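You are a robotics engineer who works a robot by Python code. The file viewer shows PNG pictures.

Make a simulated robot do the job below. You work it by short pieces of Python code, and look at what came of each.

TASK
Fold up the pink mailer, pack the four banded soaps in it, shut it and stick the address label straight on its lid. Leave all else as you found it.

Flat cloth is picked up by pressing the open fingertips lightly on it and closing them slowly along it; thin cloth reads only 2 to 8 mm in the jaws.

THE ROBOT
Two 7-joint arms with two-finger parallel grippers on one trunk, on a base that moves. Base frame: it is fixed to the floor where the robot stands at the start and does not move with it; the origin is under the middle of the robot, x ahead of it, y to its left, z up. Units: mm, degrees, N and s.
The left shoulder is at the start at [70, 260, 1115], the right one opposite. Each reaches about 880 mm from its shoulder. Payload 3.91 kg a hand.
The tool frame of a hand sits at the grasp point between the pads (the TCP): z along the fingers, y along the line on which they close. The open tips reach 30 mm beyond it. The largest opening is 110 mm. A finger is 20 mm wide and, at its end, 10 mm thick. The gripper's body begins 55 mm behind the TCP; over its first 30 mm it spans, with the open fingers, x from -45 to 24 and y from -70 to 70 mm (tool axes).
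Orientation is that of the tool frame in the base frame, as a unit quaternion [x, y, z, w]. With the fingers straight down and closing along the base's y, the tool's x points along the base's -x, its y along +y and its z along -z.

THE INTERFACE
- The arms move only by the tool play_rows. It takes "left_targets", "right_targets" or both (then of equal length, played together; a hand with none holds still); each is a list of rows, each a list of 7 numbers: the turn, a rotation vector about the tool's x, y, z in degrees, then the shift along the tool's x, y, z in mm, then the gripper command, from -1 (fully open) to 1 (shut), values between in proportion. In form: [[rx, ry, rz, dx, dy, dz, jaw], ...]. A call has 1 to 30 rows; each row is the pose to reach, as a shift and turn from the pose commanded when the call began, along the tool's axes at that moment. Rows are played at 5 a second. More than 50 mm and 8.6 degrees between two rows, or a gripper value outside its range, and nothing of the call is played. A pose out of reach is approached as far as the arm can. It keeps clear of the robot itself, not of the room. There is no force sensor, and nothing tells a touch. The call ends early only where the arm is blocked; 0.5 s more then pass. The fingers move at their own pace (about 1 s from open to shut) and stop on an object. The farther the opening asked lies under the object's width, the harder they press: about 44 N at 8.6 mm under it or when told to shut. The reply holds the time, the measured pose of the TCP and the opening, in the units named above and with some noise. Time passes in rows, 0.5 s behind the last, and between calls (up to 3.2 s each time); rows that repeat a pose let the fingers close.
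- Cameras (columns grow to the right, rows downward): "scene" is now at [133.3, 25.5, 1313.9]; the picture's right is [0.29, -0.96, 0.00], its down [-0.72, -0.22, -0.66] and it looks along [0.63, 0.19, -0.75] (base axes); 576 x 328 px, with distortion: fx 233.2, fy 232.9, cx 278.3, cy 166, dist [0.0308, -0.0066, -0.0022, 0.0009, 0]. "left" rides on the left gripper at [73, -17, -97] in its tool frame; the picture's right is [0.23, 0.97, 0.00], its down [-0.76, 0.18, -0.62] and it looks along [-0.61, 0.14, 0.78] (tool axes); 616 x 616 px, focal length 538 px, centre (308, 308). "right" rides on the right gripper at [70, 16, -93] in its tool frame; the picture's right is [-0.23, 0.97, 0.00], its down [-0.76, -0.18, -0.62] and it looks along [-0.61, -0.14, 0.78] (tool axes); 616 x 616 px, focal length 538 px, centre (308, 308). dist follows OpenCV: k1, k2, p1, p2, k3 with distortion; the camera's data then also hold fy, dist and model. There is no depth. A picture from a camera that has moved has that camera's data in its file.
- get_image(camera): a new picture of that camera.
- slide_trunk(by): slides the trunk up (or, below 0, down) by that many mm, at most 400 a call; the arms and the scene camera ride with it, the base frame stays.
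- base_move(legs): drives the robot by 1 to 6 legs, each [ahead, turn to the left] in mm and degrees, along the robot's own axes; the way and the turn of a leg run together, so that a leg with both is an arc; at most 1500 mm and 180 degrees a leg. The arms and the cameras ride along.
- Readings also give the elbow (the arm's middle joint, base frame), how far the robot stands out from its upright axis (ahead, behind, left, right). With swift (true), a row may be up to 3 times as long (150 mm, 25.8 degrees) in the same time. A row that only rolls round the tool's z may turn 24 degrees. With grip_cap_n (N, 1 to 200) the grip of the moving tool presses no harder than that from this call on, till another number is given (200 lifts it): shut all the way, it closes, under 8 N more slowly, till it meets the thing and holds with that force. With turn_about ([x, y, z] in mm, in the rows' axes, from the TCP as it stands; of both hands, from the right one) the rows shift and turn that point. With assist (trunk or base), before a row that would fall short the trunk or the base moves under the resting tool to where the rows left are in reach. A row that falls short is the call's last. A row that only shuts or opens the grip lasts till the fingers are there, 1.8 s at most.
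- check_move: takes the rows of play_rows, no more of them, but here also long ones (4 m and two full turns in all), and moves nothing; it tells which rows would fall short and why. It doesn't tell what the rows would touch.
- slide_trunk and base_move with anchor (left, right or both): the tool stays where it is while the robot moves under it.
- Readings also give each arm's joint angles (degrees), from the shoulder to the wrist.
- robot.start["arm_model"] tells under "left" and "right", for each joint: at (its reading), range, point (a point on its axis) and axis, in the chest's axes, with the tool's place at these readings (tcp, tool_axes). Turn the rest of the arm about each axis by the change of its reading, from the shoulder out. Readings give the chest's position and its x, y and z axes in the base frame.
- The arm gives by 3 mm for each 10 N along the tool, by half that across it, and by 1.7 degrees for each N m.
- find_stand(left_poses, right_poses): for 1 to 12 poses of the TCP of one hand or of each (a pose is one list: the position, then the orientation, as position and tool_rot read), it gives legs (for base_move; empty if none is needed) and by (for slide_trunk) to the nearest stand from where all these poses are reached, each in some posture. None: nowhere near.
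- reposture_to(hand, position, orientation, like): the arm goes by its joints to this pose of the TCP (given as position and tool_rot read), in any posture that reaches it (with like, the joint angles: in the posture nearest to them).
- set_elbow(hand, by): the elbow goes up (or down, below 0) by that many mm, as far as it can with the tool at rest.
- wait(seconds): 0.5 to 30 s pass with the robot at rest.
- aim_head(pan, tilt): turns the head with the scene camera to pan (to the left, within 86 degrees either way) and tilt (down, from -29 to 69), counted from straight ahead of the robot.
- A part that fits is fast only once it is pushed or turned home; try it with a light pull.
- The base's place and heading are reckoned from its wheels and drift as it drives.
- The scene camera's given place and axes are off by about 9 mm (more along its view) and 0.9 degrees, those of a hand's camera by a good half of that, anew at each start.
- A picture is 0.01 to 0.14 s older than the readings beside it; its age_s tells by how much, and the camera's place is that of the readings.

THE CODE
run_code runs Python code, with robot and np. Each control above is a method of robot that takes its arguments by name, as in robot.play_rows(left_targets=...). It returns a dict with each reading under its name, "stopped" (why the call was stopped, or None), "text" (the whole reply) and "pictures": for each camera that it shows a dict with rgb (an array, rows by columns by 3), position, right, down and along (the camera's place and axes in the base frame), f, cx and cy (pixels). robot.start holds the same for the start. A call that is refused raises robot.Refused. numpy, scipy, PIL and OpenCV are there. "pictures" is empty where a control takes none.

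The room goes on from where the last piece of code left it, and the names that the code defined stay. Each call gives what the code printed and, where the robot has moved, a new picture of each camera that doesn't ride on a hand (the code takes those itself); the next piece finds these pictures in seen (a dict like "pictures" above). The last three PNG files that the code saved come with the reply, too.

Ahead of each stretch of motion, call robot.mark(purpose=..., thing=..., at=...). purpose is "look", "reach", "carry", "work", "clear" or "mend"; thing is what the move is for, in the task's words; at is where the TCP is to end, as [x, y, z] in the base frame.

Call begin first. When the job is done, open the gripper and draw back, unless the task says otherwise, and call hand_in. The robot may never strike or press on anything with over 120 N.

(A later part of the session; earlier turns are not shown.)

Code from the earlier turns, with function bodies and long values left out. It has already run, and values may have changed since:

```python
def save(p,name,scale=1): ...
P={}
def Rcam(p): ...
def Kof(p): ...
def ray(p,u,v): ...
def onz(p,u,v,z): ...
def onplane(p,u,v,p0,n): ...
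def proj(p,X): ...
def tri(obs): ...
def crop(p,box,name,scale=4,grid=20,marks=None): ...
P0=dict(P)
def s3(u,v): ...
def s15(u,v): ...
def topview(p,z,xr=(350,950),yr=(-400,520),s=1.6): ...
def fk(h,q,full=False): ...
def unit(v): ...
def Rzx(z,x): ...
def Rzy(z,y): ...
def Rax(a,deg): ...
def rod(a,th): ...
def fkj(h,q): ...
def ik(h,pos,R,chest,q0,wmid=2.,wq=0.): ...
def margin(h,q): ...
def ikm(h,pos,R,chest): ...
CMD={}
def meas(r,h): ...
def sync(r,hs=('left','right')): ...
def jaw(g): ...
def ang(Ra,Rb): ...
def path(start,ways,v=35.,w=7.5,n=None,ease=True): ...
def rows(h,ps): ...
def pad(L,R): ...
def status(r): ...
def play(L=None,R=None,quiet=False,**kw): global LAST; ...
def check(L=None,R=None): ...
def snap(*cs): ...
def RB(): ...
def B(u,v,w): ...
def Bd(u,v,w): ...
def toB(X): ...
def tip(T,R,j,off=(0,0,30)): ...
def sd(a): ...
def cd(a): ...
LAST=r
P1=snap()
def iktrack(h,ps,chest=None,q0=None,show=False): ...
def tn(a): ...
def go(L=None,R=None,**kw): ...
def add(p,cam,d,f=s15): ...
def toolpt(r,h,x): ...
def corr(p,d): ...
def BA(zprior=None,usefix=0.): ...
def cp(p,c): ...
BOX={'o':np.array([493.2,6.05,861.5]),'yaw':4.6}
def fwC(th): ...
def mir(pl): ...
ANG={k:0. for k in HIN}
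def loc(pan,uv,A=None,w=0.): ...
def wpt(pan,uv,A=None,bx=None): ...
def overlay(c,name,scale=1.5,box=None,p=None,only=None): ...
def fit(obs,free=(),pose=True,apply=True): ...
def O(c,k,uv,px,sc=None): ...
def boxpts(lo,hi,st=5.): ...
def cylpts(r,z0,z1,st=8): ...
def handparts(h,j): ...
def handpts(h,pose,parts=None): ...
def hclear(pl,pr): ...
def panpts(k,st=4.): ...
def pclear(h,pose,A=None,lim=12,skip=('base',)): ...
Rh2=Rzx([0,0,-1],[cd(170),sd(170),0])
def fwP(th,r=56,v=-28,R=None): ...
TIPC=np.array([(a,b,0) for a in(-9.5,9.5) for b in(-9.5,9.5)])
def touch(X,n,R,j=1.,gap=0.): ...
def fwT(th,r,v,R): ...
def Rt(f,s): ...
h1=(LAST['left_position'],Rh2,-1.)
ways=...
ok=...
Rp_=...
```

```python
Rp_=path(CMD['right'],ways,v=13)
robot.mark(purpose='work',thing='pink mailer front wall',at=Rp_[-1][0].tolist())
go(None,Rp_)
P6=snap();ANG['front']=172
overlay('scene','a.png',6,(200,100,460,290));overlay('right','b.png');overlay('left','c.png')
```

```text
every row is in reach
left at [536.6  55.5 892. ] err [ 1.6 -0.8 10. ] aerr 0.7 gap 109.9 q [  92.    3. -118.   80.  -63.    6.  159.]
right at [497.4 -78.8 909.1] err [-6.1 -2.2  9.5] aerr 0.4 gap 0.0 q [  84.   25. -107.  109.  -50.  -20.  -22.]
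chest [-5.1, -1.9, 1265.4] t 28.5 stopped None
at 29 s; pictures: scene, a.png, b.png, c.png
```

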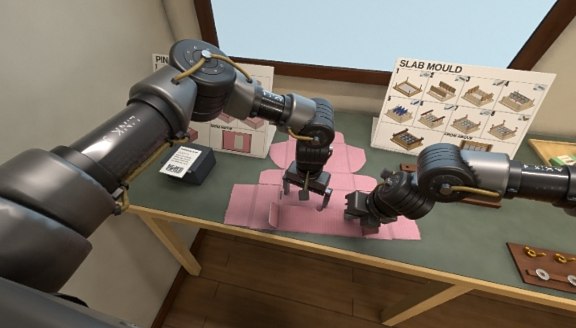

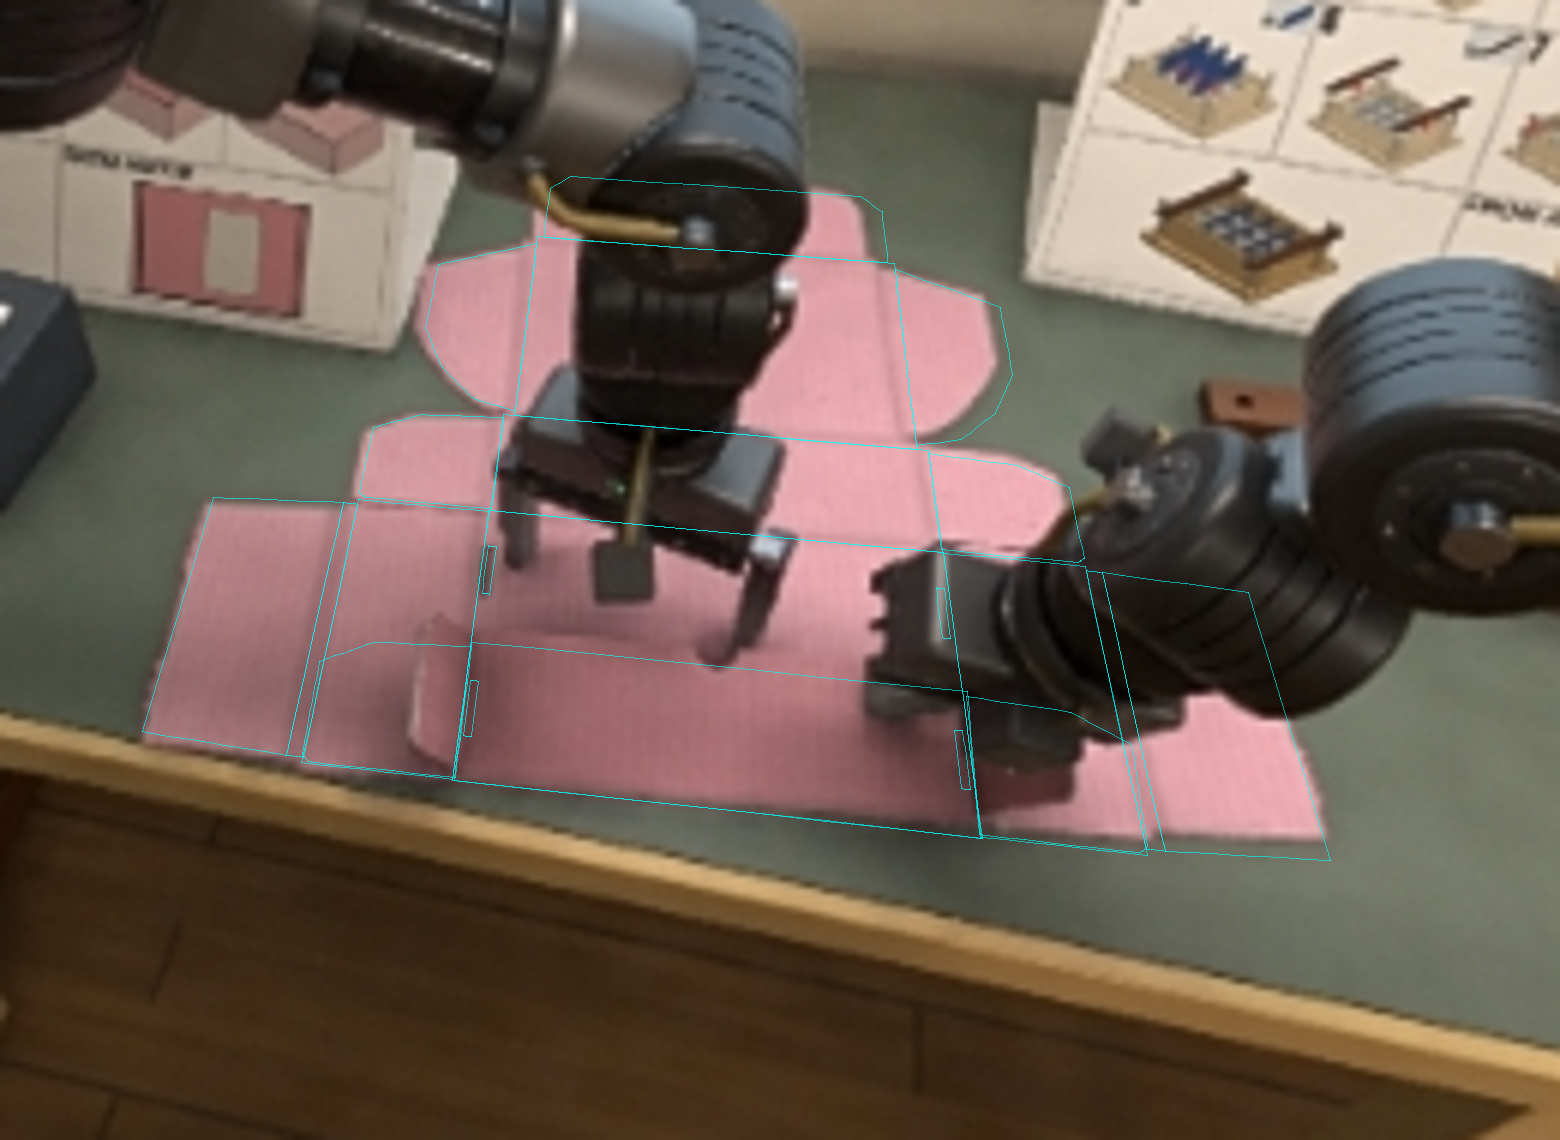

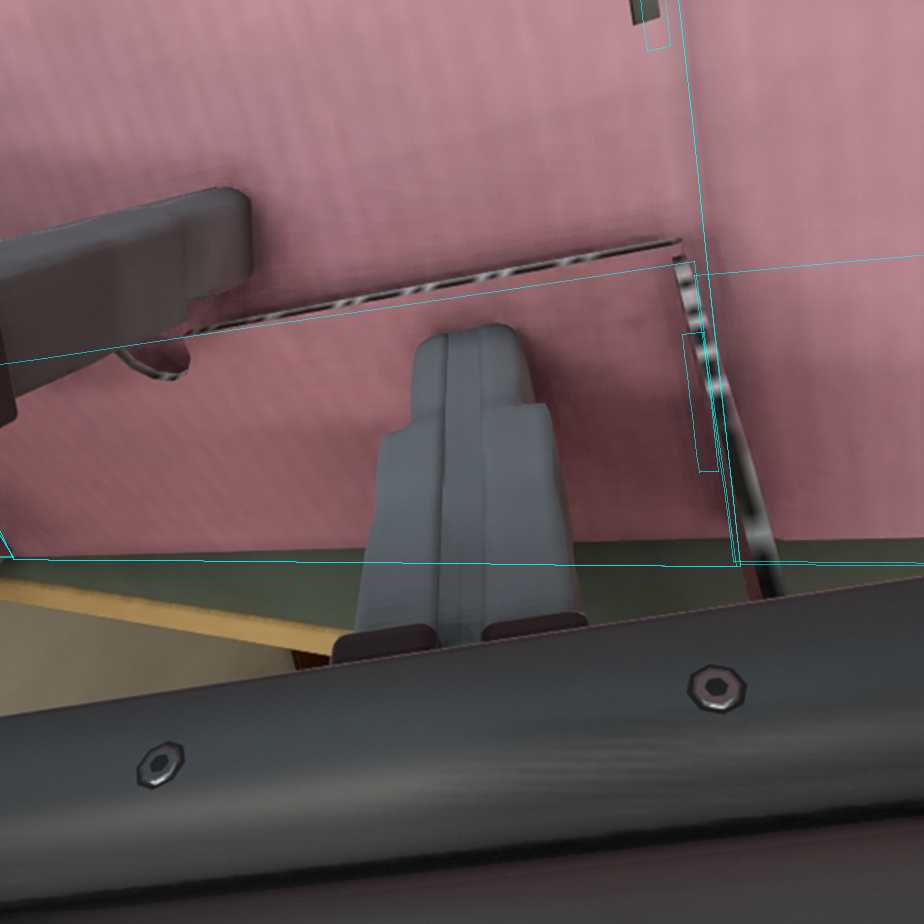

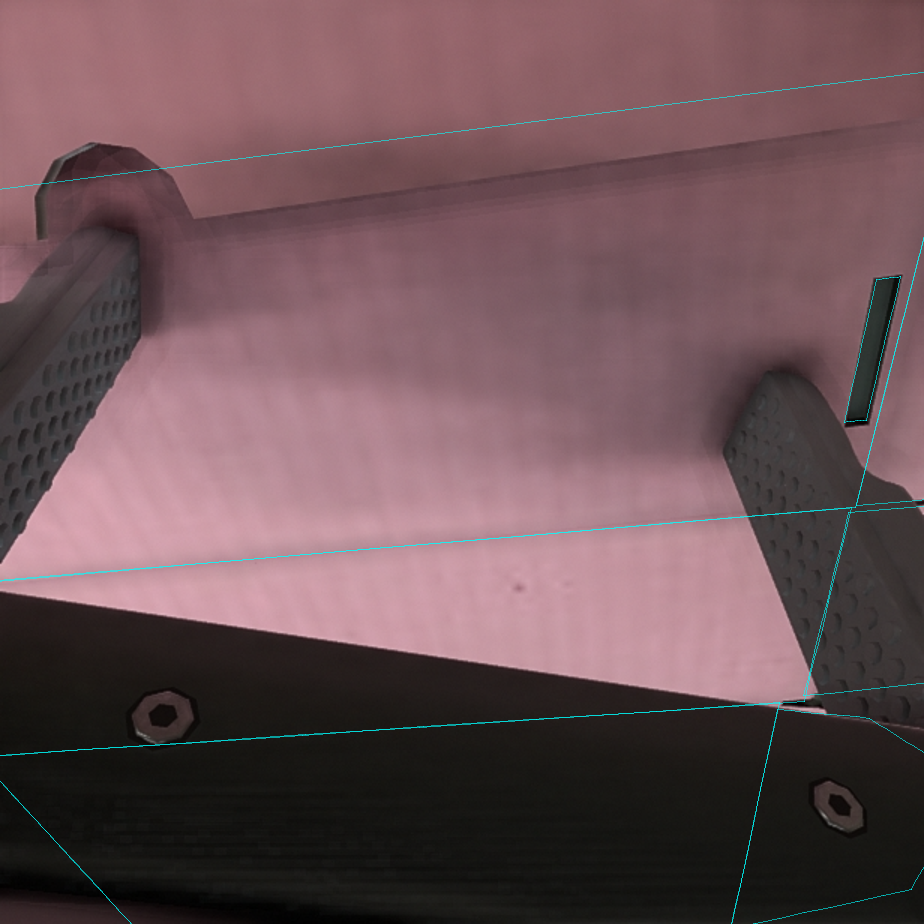

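```python
ways=[fwT(160,58,-74,Rt(19,19)),fwT(135,56,-72,Rt(21,20)),fwT(110,54,-70,Rt(23,20)),fwT(88,54,-70,Rt(24,20)),fwT(68,62,-72,Rt(22,20))]
Rp_=path(CMD['right'],ways,v=14)
robot.mark(purpose='clear',thing='pink mailer front wall',at=Rp_[-1][0].tolist())
go(None,Rp_)
P7=snap();ANG['front']=83
overlay('scene','a.png',6,(200,100,460,290));overlay('right','b.png');overlay('left','c.png')
```

```text
every row is in reach
left at [536.6  55.5 892. ] err [ 1.6 -0.8 10. ] aerr 0.7 gap 109.9 q [  92.    3. -118.   81.  -63.    5.  160.]
right at [403.8 -94.2 943.2] err [-2.4 -0.7  2.1] aerr 0.5 gap 0.0 q [  87.   28. -109.  134.  -56.  -37.   -2.]
chest [-3.1, 0.6, 1265.5] t 31.4 stopped None
at 31 s; pictures: scene, a.png, b.png, c.png
```

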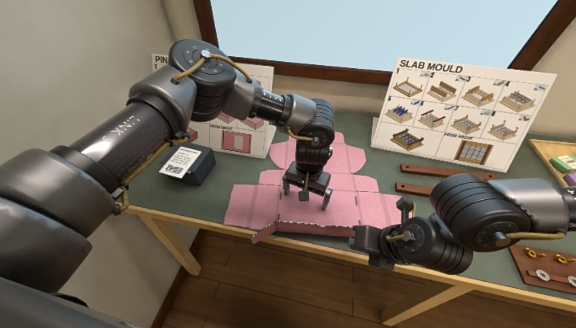

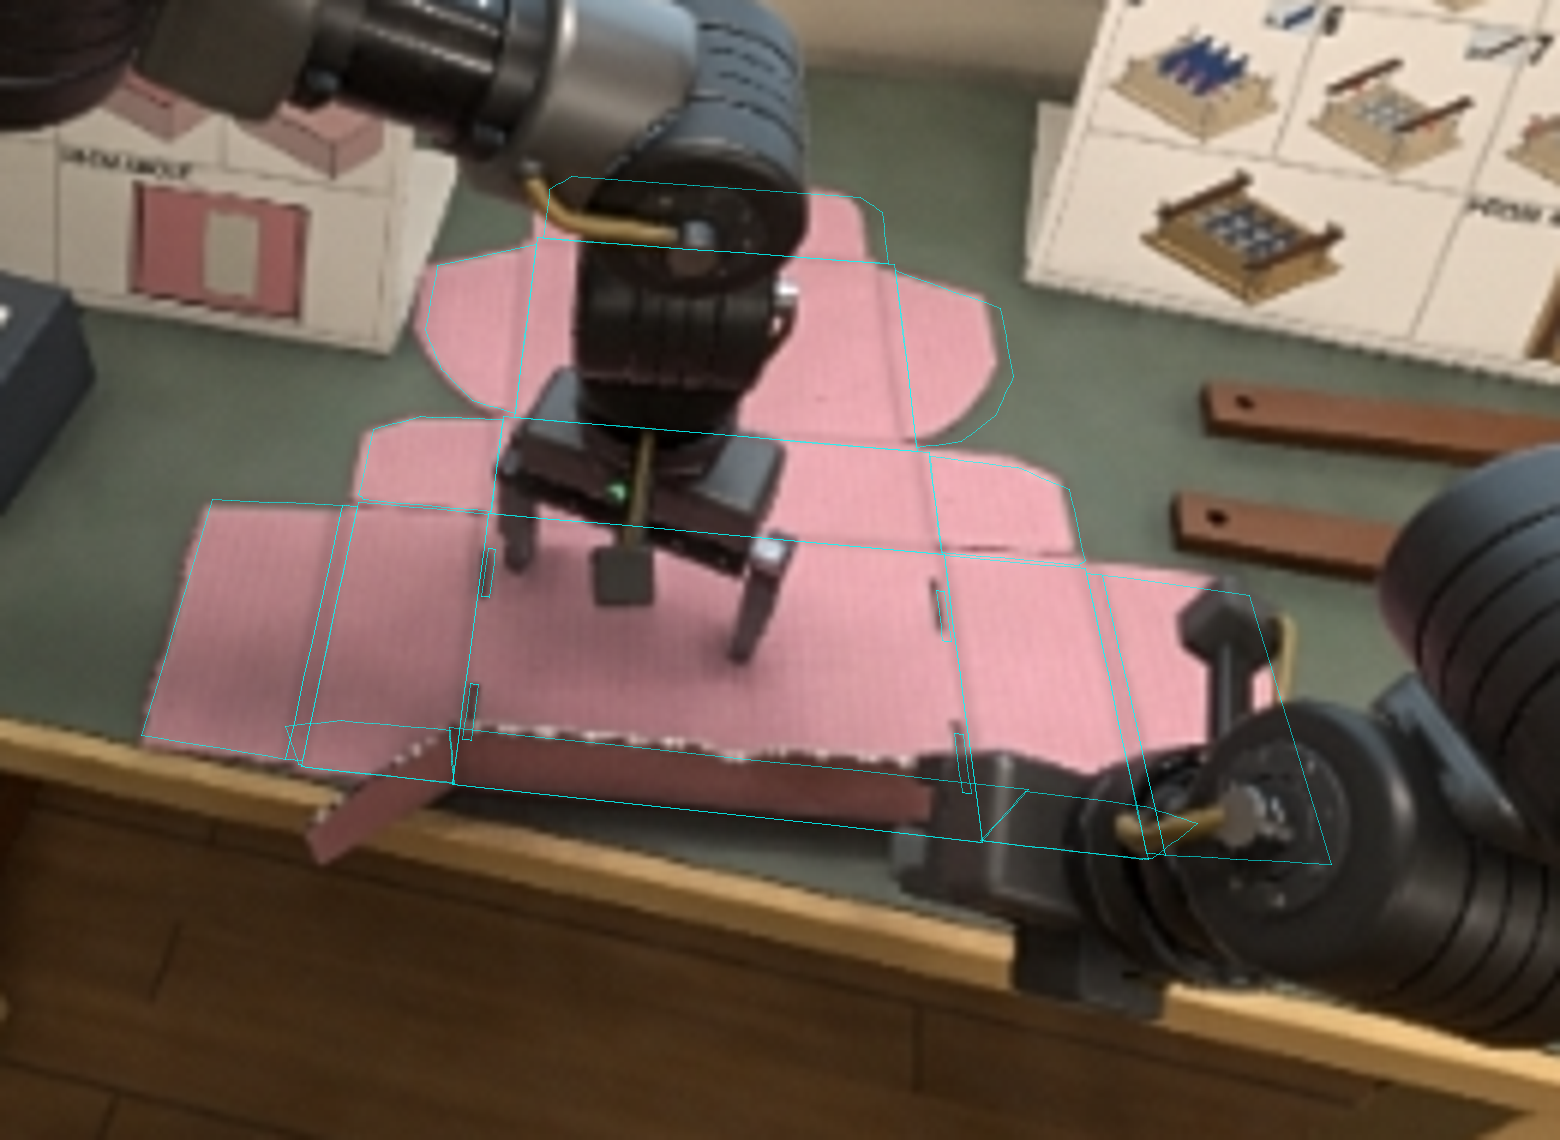

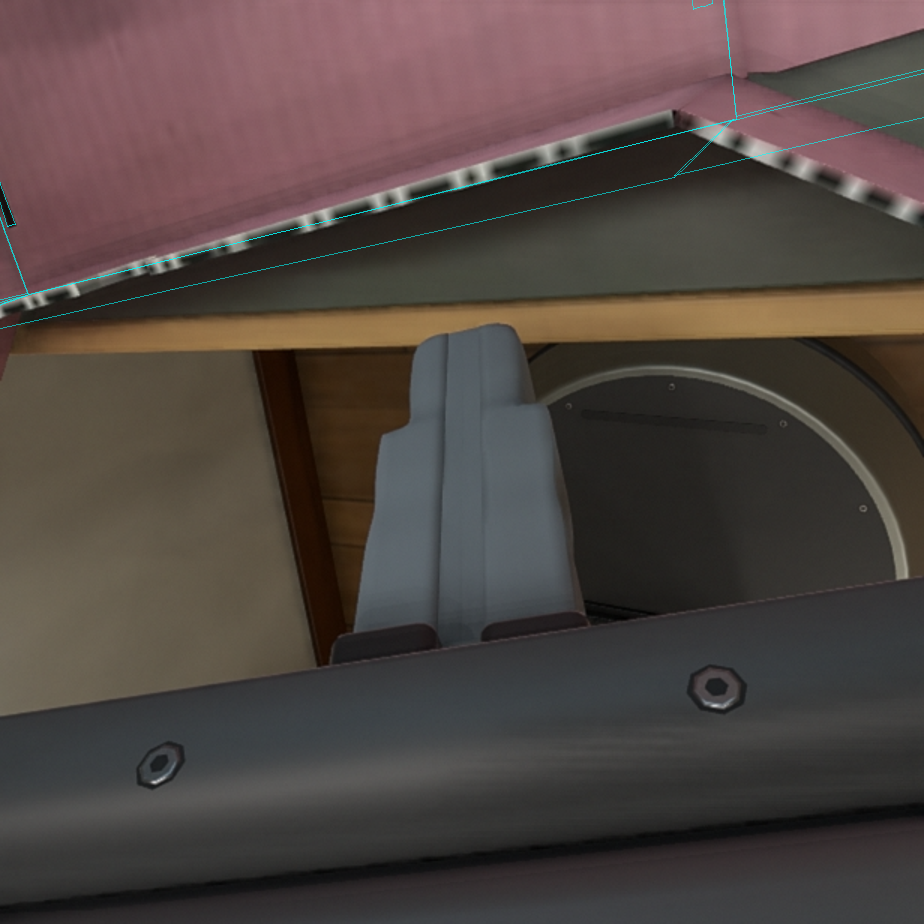

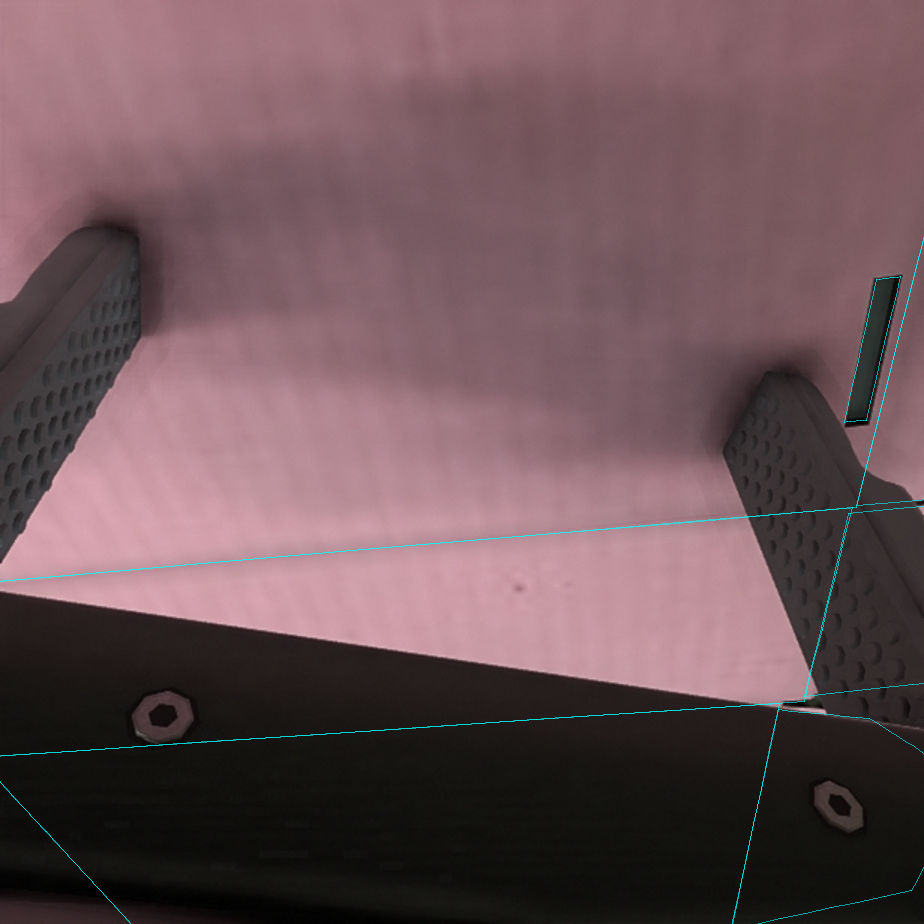

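```python
def OC_(k,uv,px,box=(200,100),sc=6): return('scene',P['scene'],k,uv,((px[0]+.5)/sc-.5+box[0],(px[1]+.5)/sc-.5+box[1]))
ANG['eFL']=ANG['eFR']=-40
fit([OC_('base',(40.2,-115),(937,603)),OC_('base',(-40.5,-115),(959,748)),OC_('iL',(70.7,268.3),(208,506)),OC_('iL',(-70.7,268.3),(143,745)),OC_('dR',(268,-172),(983,296)),OC_('dR',(211.5,-172),(997,362)),OC_('eFL',(-83,190.5),(320,864)),
O('left','base',(25.5,115),(888,278)),O('left','base',(55.5,115),(857,424)),O('right','front',(-148,-118.4),(675,114)),O('right','front',(-148,-11.5),(170,259)),O('right','base',(-78.6,-119.2),(742,73)),O('right','eFR',(-143.6,-160),(870,192))],free=('front','eFL','eFR'))
overlay('scene','a.png',6,(200,100,460,290));overlay('right','b.png')
P7r=LAST
# neighbours
ps=cp(P1['scene'],'scene')
for k,(a,z) in {'bar1 near end':((1188,548),880),'bar1 near end front':((1190,567),880),'bar2 end':((1205,490),880),'sheet corner':((797,476),862),'sheet back':((832,377),862),'table edge a':((290,598),861),'table edge b':((1180,786),861),'table edge c':((1560,862),861)}.items():
    X=onz(ps,*s3(*a),z);print(k,X,toB(X))
pr=cp(P0['right'],'right');pr1=cp(P1['right'],'right')
print(tri([(pr,*s15(278,623)),(pr1,*s15(307,495)),(ps,*s3(1210,558))]))
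print(tri([(cp(P0['scene'],'scene'),*s3(1279,455)),(ps,*s3(1210,558))]))
```

```text
pose [517.6  10.6 862. ] 12.19 {'front': 84.1, 'eFL': -37.3, 'eFR': -30.6} res [ 0.3  0.5  0.5  0.7  0.3  0.5  0.   4.7  4.4  6.  13.4  2.3 76.9]
bar1 near end [ 670.6 -200.4  880. ] [ 105.  -238.6   18. ]
bar1 near end front [ 645.7 -201.8  880. ] [  80.3 -234.7   18. ]
bar2 end [ 761.5 -219.6  880. ] [ 189.7 -276.5   18. ]
sheet corner [665.5 227.9 862. ] [190.4 181.2   0. ]
sheet back [853.5 243.7 862. ] [377.4 156.9   0. ]
table edge a [354.7 660.4 861. ] [-22.1 669.5  -1. ]
table edge b [ 422.9 -195.3  861. ] [-136.1 -181.4   -1. ]
table edge c [ 450.1 -468.2  861. ] [-167.1 -453.8   -1. ]
(array([ 664.6, -221.9,  878.2]), [0.2, 0.2, 0.4])
(array([ 669.9, -224.2,  872.9]), [0.1, 0.1])
at 31 s; pictures: a.png, b.png
```

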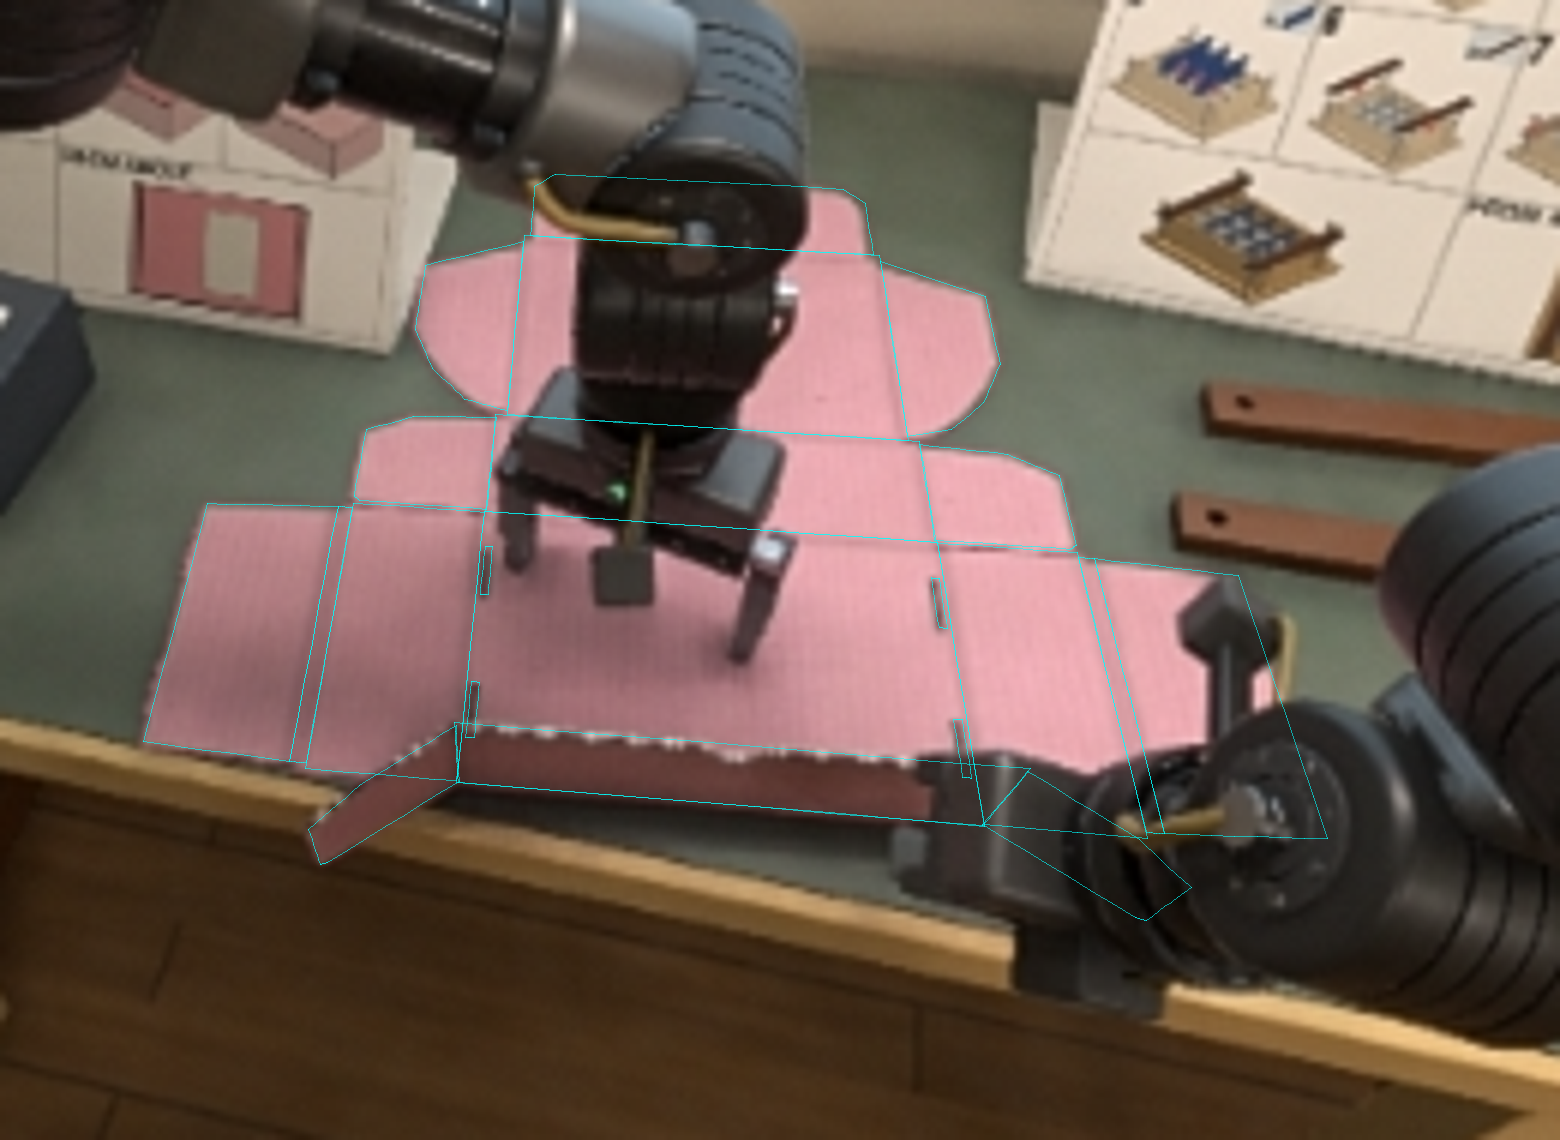

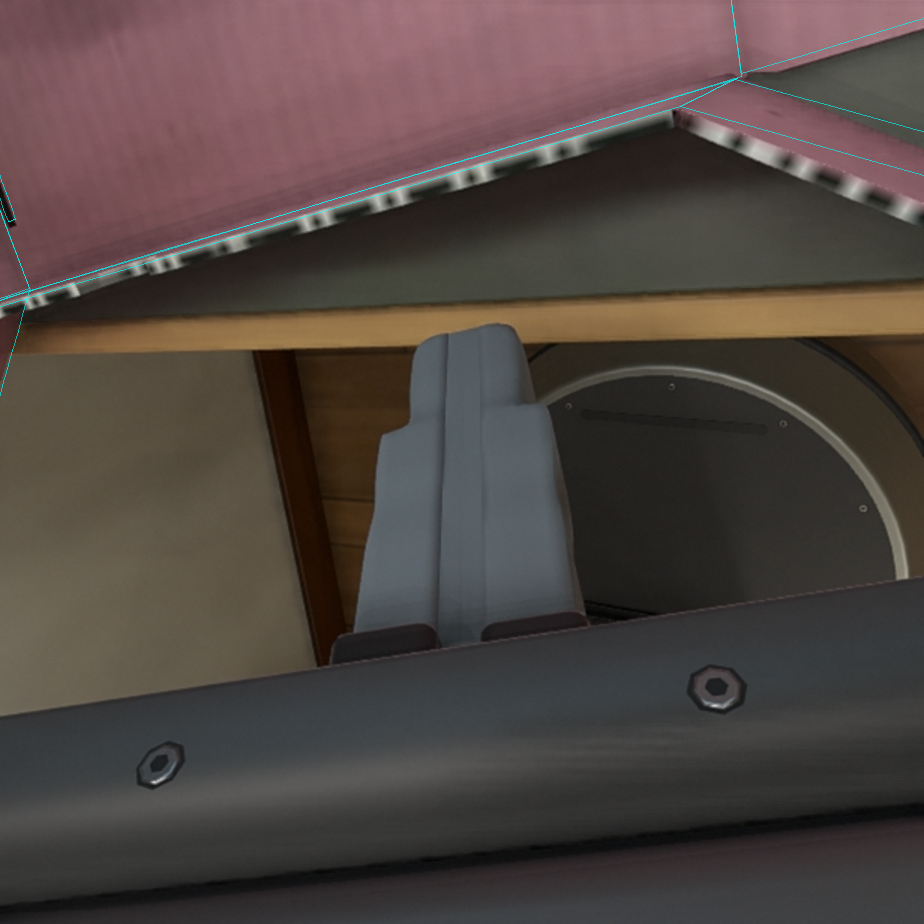

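```python
ANG.update(front=83,eFL=-38,eFR=-38)
def moved(pose,b0,b1):
    Rr=Rax([0,0,1],b1['yaw']-b0['yaw']);return (Rr@(pose[0]-b0['o'])+b1['o'],Rr@pose[1],pose[2])
b0=dict(BOX);b1={'o':np.array([487.,3.,862.]),'yaw':4.6}
s=CMD['left'];s2=(s[0]+[0,0,4],s[1],s[2])
e=moved(s2,b0,b1);e=(e[0]+unit(e[0]-s2[0])*1.5,e[1],e[2])
Lp_=path(s,[s2],n=6)+path(s2,[e],v=4,w=1)
up=tip(B(-108,-92,108),Rt(12,20),.3)
BOX.update(b1)
Rdl=Rt(10,3.5)
OA=(0,55,30)   # pad edge of the right hand's outer finger
hov=tip(B(226,-184,32),Rdl,-1.,OA)
Rp_=path(CMD['right'],[up,tip(B(30,-150,125),Rt(10,14),-.6),hov],v=30)
BOX.update(b0)
print(len(Lp_),len(Rp_))
L2,R2=pad(Lp_,Rp_)
print([hclear(a,b)[0] for a,b in zip(L2,R2)])
print([pclear('right',b) for b in R2[:9]])
q=iktrack('right',Rp_)[-1];print(q)
BOX.update(b1);c=check(None,Rp_+path(Rp_[-1],[tip(B(226,-176,-3),Rdl,-1.,OA)],n=2));BOX.update(b0)
```

```text
16 16
[92.1, 95.3, 90.9, 86.5, 85.2, 86.6, 81.1, 73.2, 68.7, 70.0, 73.6, 71.6, 81.5, 97.2, 114.9, 120.3]
[{}, {}, {}, {}, {}, {}, {}, {}, {}]
(array([  88.7,   -6. , -128.3,   29.7,  -56.2,   27.7,  -46.1]), 0.1, 0.0, 17.040306104330526)
every row is in reach
at 31 s; pictures: scene
```

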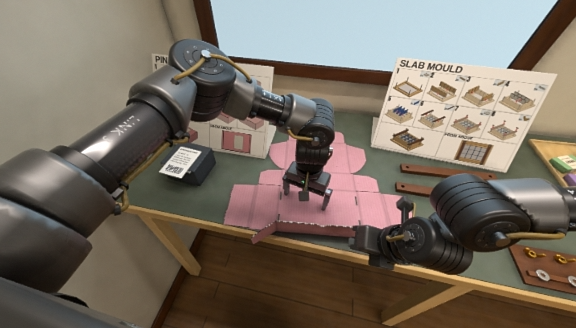

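```python
robot.mark(purpose='mend',thing='pink mailer, drawn back square; right hand to the lid flap',at=e[0].tolist())
play(Lp_,Rp_)
BOX.update(b1)
P8=snap()
overlay('scene','a.png',6,(200,100,460,290));overlay('right','b.png');overlay('left','c.png')
```

```text
left at [512.1  46.5 892.5] err [3.2 1.1 6.5] aerr 0.8 gap 109.9 q [  92.    2. -117.   87.  -63.    3.  158.]
right at [ 716.2 -106.8  929.1] err [-1.4  3.   2.3] aerr 0.3 gap 109.1 q [  89.   -5. -125.   32.  -58.   25.  -46.]
chest [-1.1, 0.4, 1265.1] t 35.6 stopped None
at 36 s; pictures: scene, a.png, b.png, c.png
```

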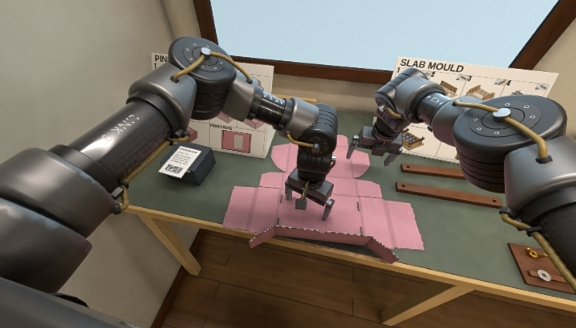

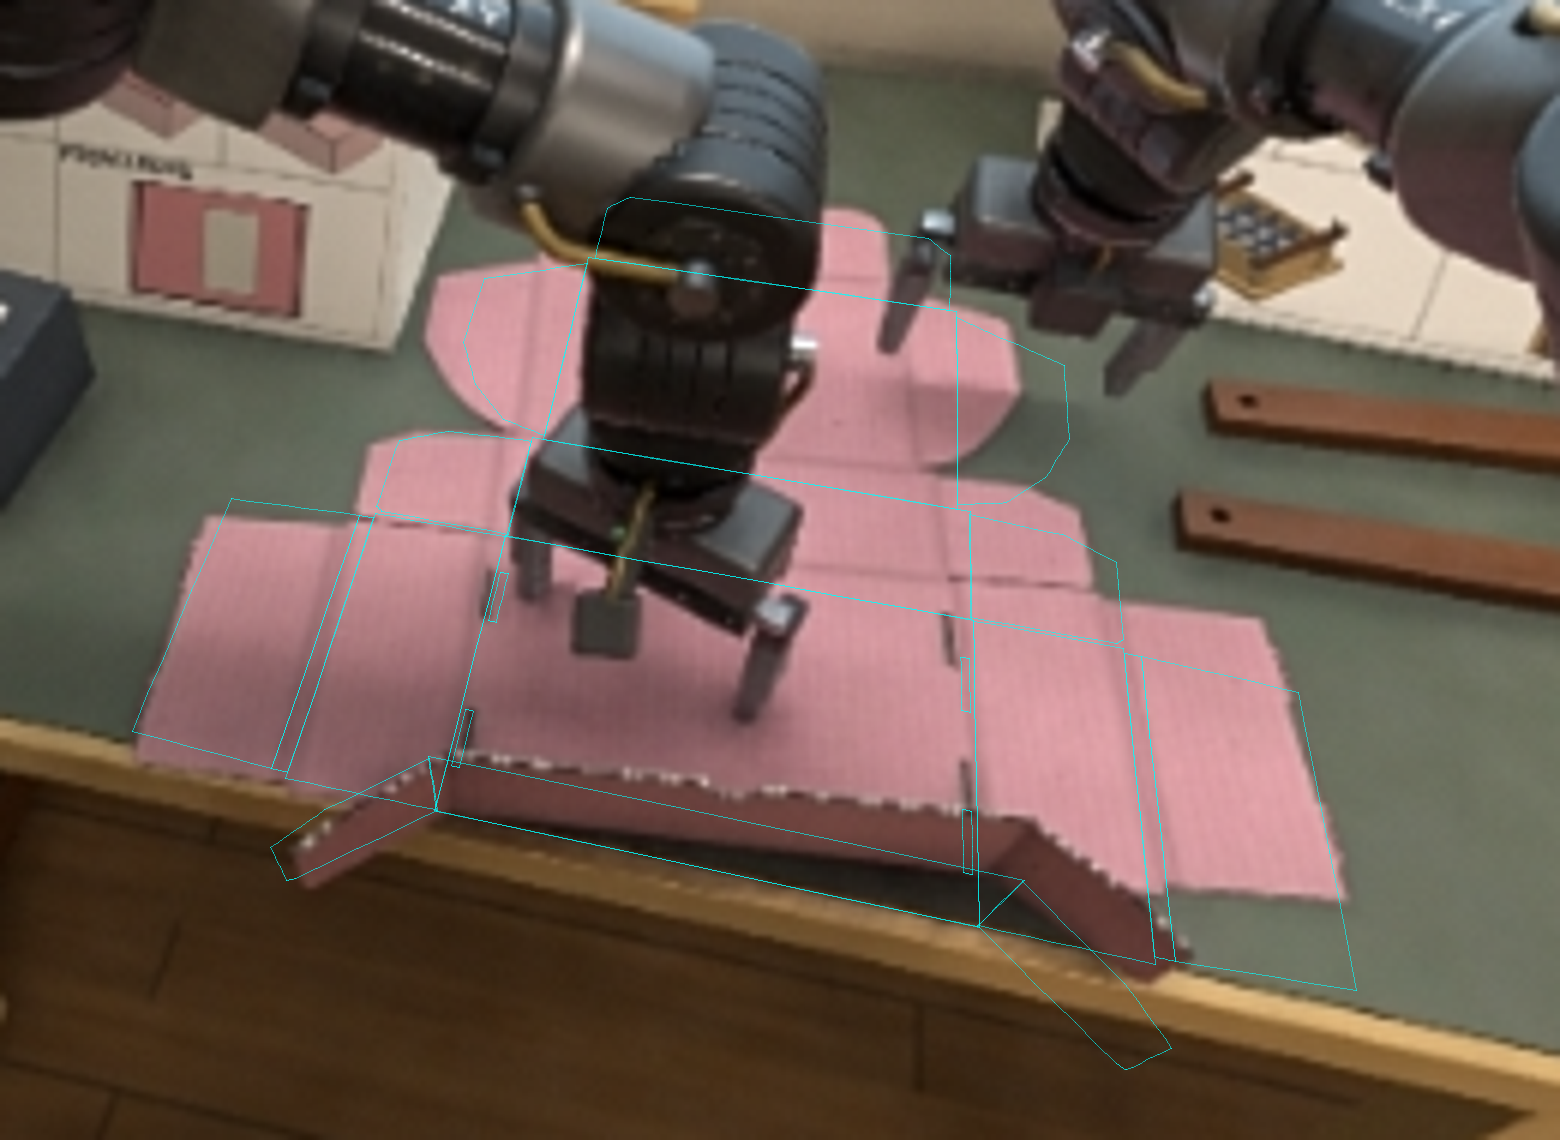

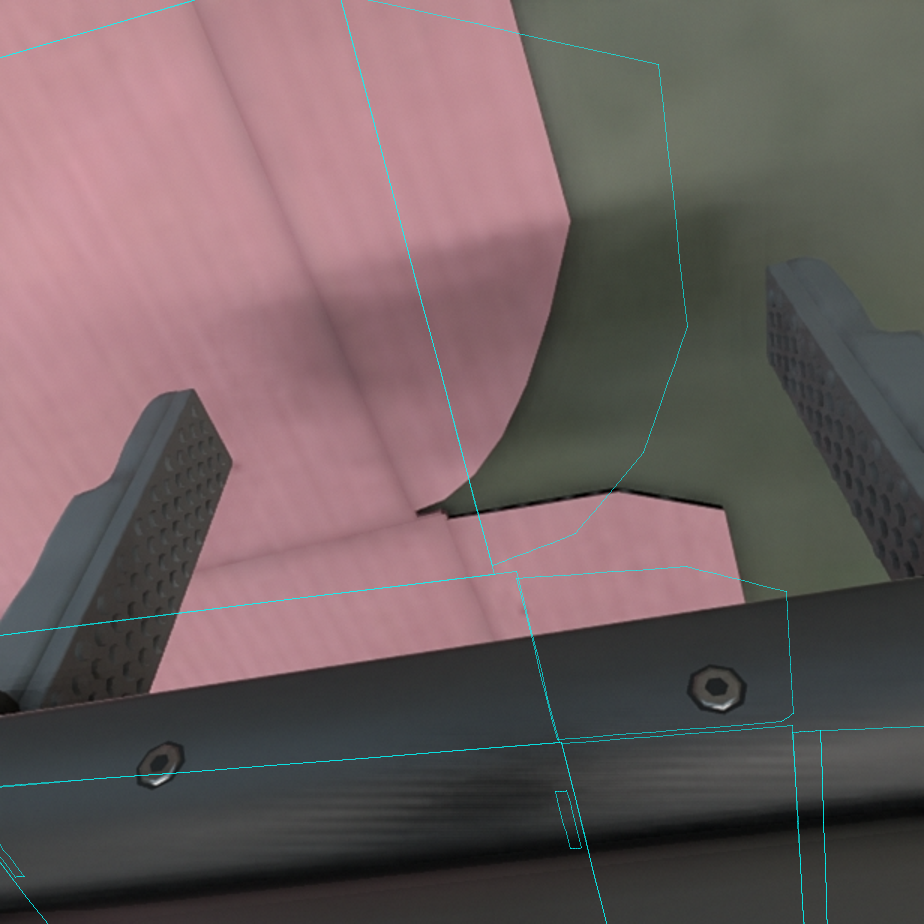

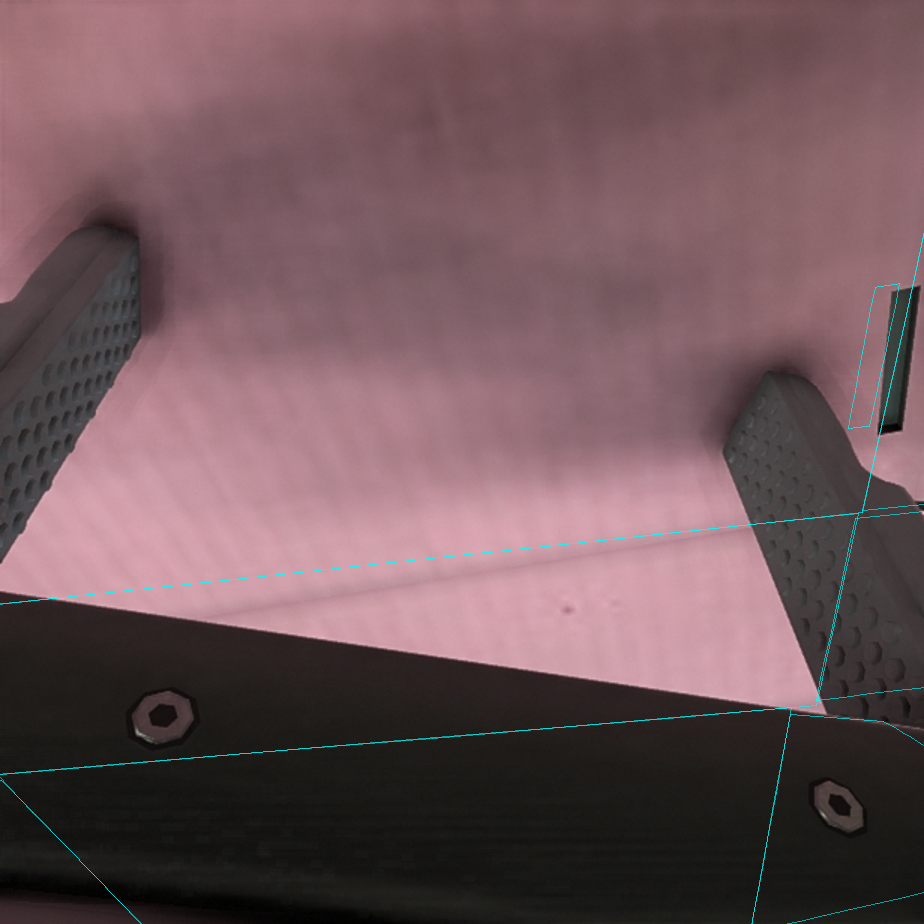

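```python
fit([OC_('base',(40.2,-115),(949,638)),OC_('iL',(70.7,268.3),(208,517)),OC_('iL',(-70.7,268.3),(133,762)),OC_('iR',(70.7,-268.3),(1262,620)),OC_('iR',(-70.7,-268.3),(1348,899)),OC_('dR',(268,-172),(1008,322)),OC_('dL',(268,172),(437,277)),
O('left','base',(25.5,115),(906,288)),O('left','base',(55.5,115),(890,432)),O('right','dR',(211.5,-172),(571,220)),O('right','eBR',(142.5,-165),(619,491)),O('right','eBR',(130,-190.5),(724,511))])
overlay('scene','a.png',6,(200,100,460,290));overlay('right','b.png')
pr=cp(P['right'],'right')
for k,a in {'dust corner':(571,220),'dust edge':(512,2),'crease1':(195,2),'crease2':(415,512),'c1':(549,315),'c2':(527,386),'c3':(503,437),'c4':(474,476),'c5':(444,499),'lidcrease':(205,570),'earroot':(447,516),'earcrease':(495,638)}.items(): print(k,toB(onz(pr,*s15(*a),862)))
for x in((10,54.55,30),(-10,54.55,30),(10,-54.55,30),(-10,-54.55,30)): print(x,(proj(pr,toolpt(LAST,'right',x))[0]+.5)*1.5-.5,toB(toolpt(LAST,'right',x)))
crop(P['right'],(470,150,616,290),'c.png',7,10,marks=[proj(pr,toolpt(LAST,'right',x))[0] for x in((10,54.55,30),(-10,54.55,30),(10,64.55,30))])
```

```text
pose [499.2   5.3 862. ] 10.06 {} res [0.9 0.4 0.8 0.8 0.6 0.9 0.7 1.1 2.7 5.7 2.8 2.3]
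dust corner [ 213.4 -172.2    0. ]
dust edge [ 257.9 -172.1    0. ]
crease1 [ 278.9 -110.3    0. ]
crease2 [ 149.7 -111.     0. ]
c1 [ 193.6 -161.5    0. ]
c2 [ 177.5 -151.3    0. ]
c3 [ 165.5 -141.3    0. ]
c4 [ 156.4 -130.4    0. ]
c5 [ 151.6 -120.2    0. ]
lidcrease [146.6 -42.1   0. ]
earroot [ 146.2 -119.1    0. ]
earcrease [ 101.3 -118.7    0. ]
(10, 54.55, 30) [750.1 267.2] [ 203.8 -202.3   36.1]
(-10, 54.55, 30) [751.6 360.6] [ 184.2 -200.1   32.6]
(10, -54.55, 30) [190. 382.] [214.7 -93.9  42.6]
(-10, -54.55, 30) [230.4 458.5] [195.1 -91.7  39.1]
at 36 s; pictures: a.png, b.png, c.png
```

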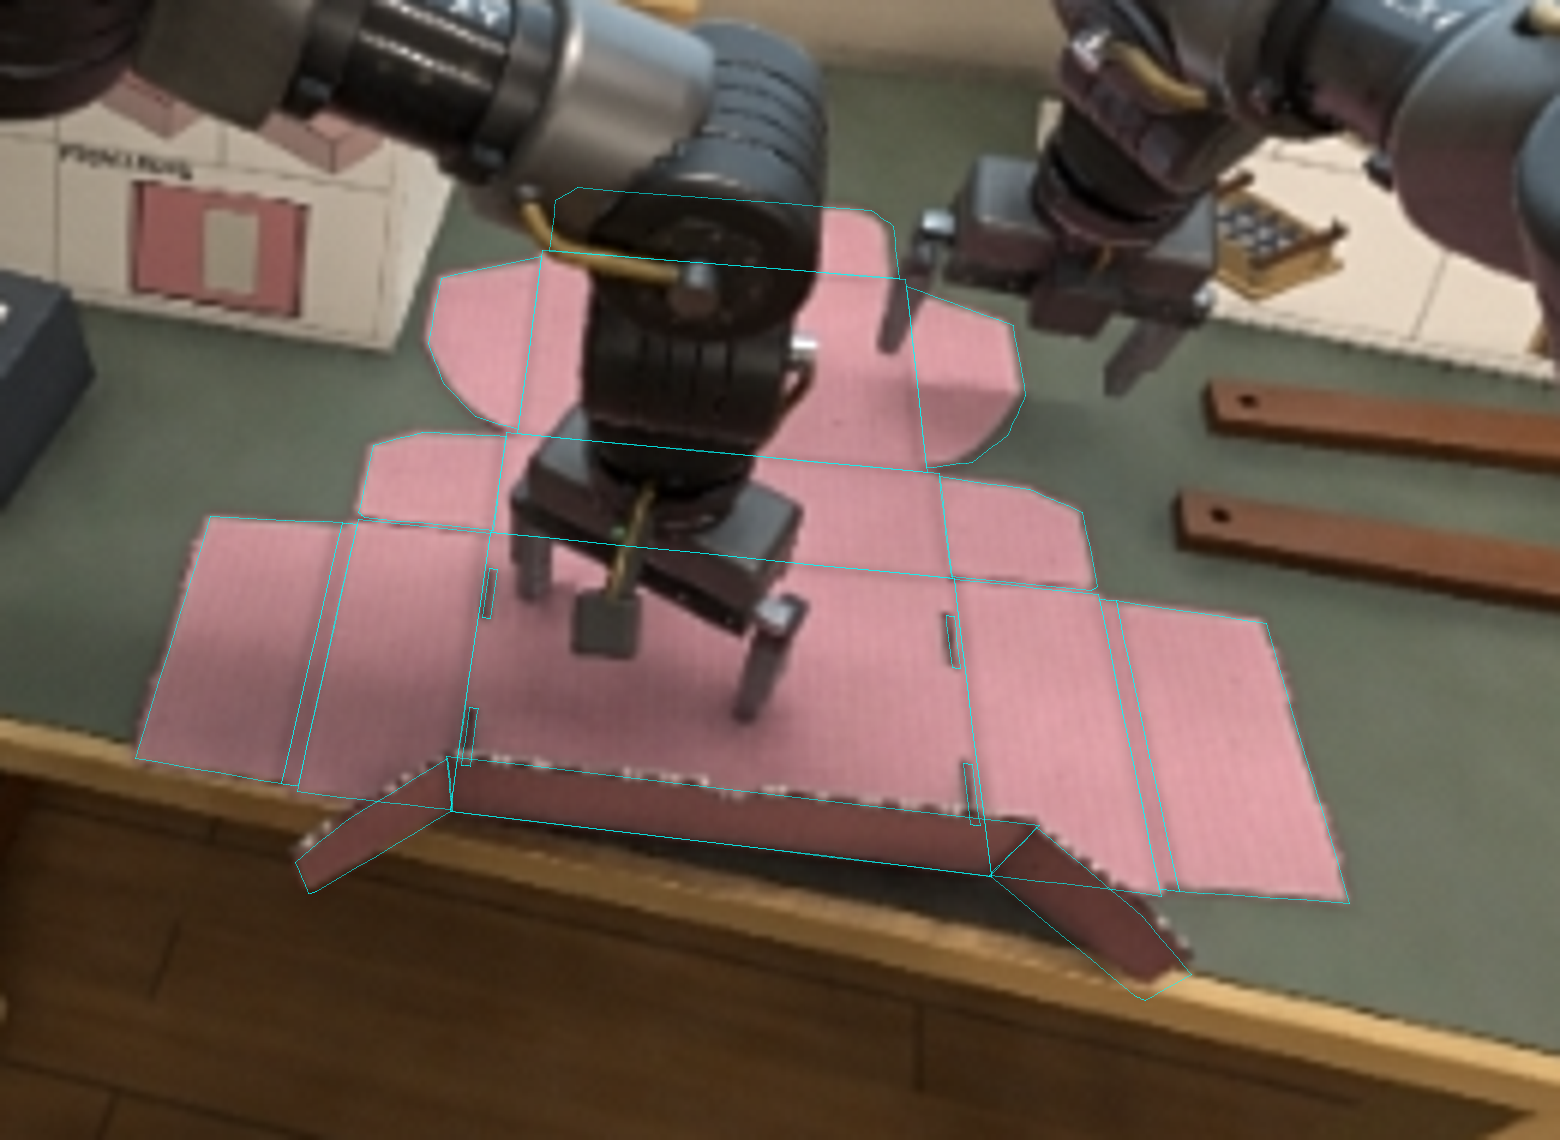

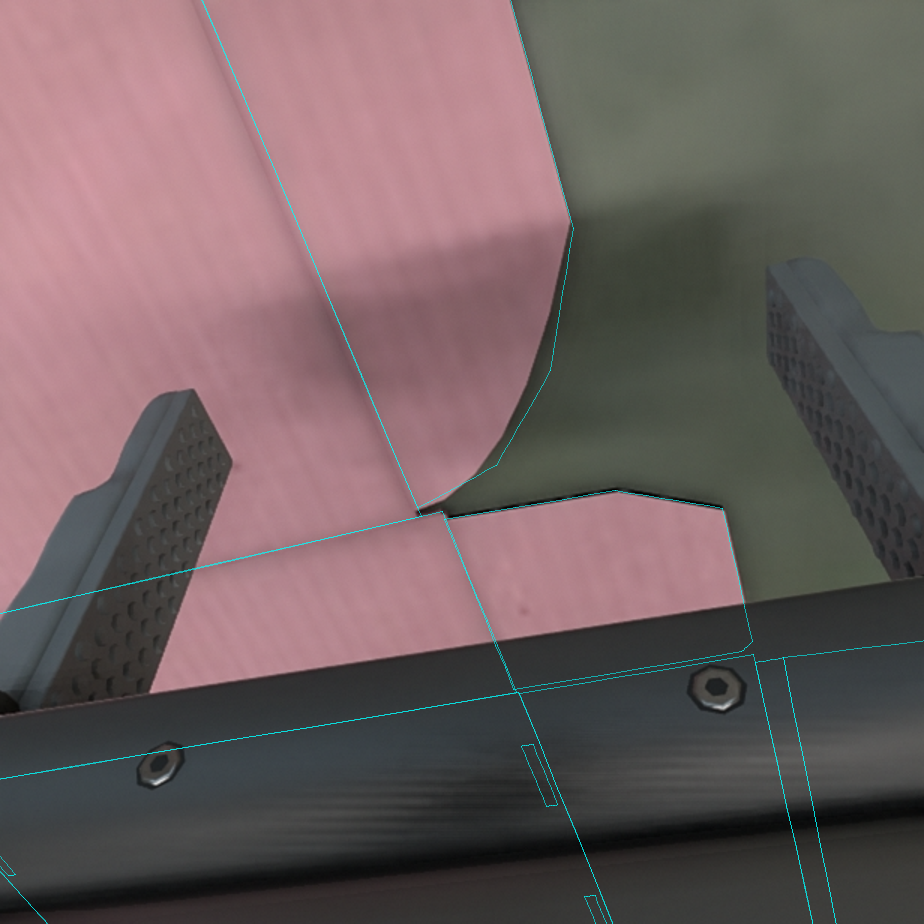

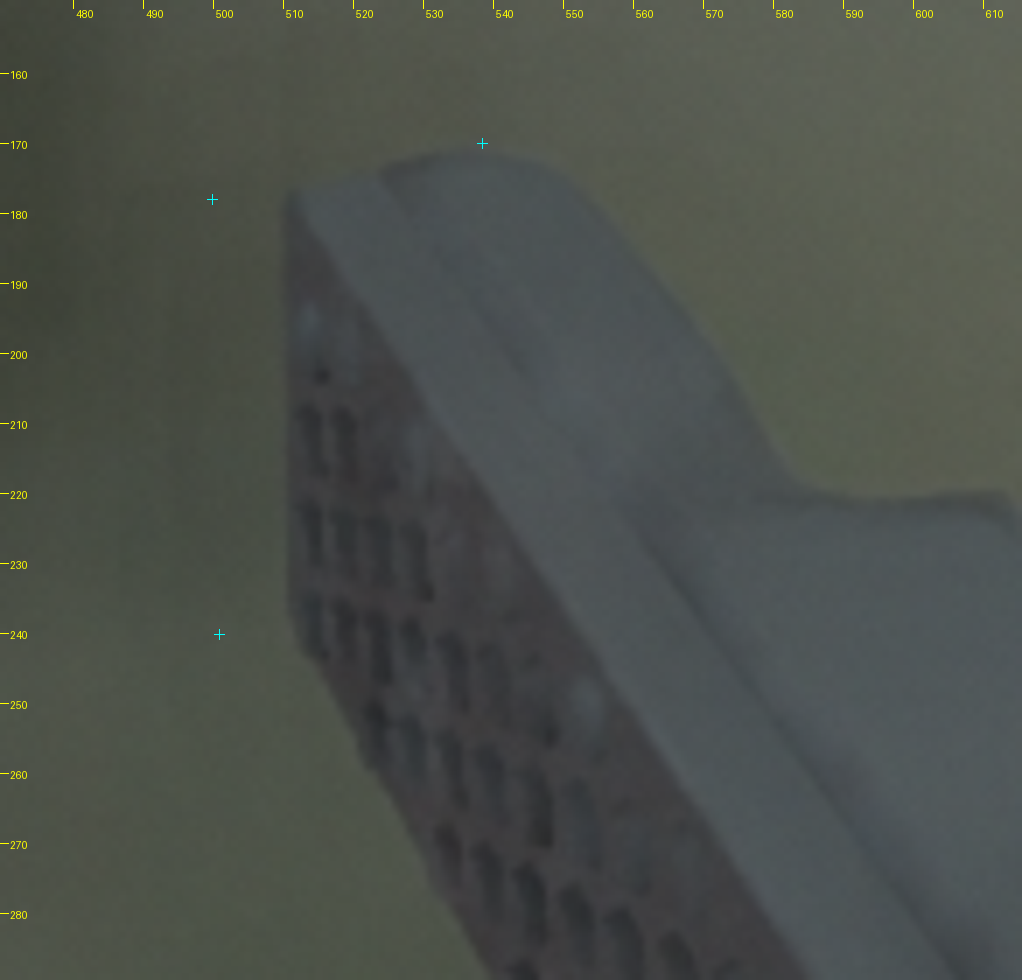

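```python
P8r=LAST
crop(P['right'],(90,240,200,350),'a.png',8,10);crop(P['left'],(460,230,570,340),'b.png',8,10);crop(P['left'],(20,130,130,240),'c.png',8,10)
```

```text
at 36 s; pictures: a.png, b.png, c.png
```

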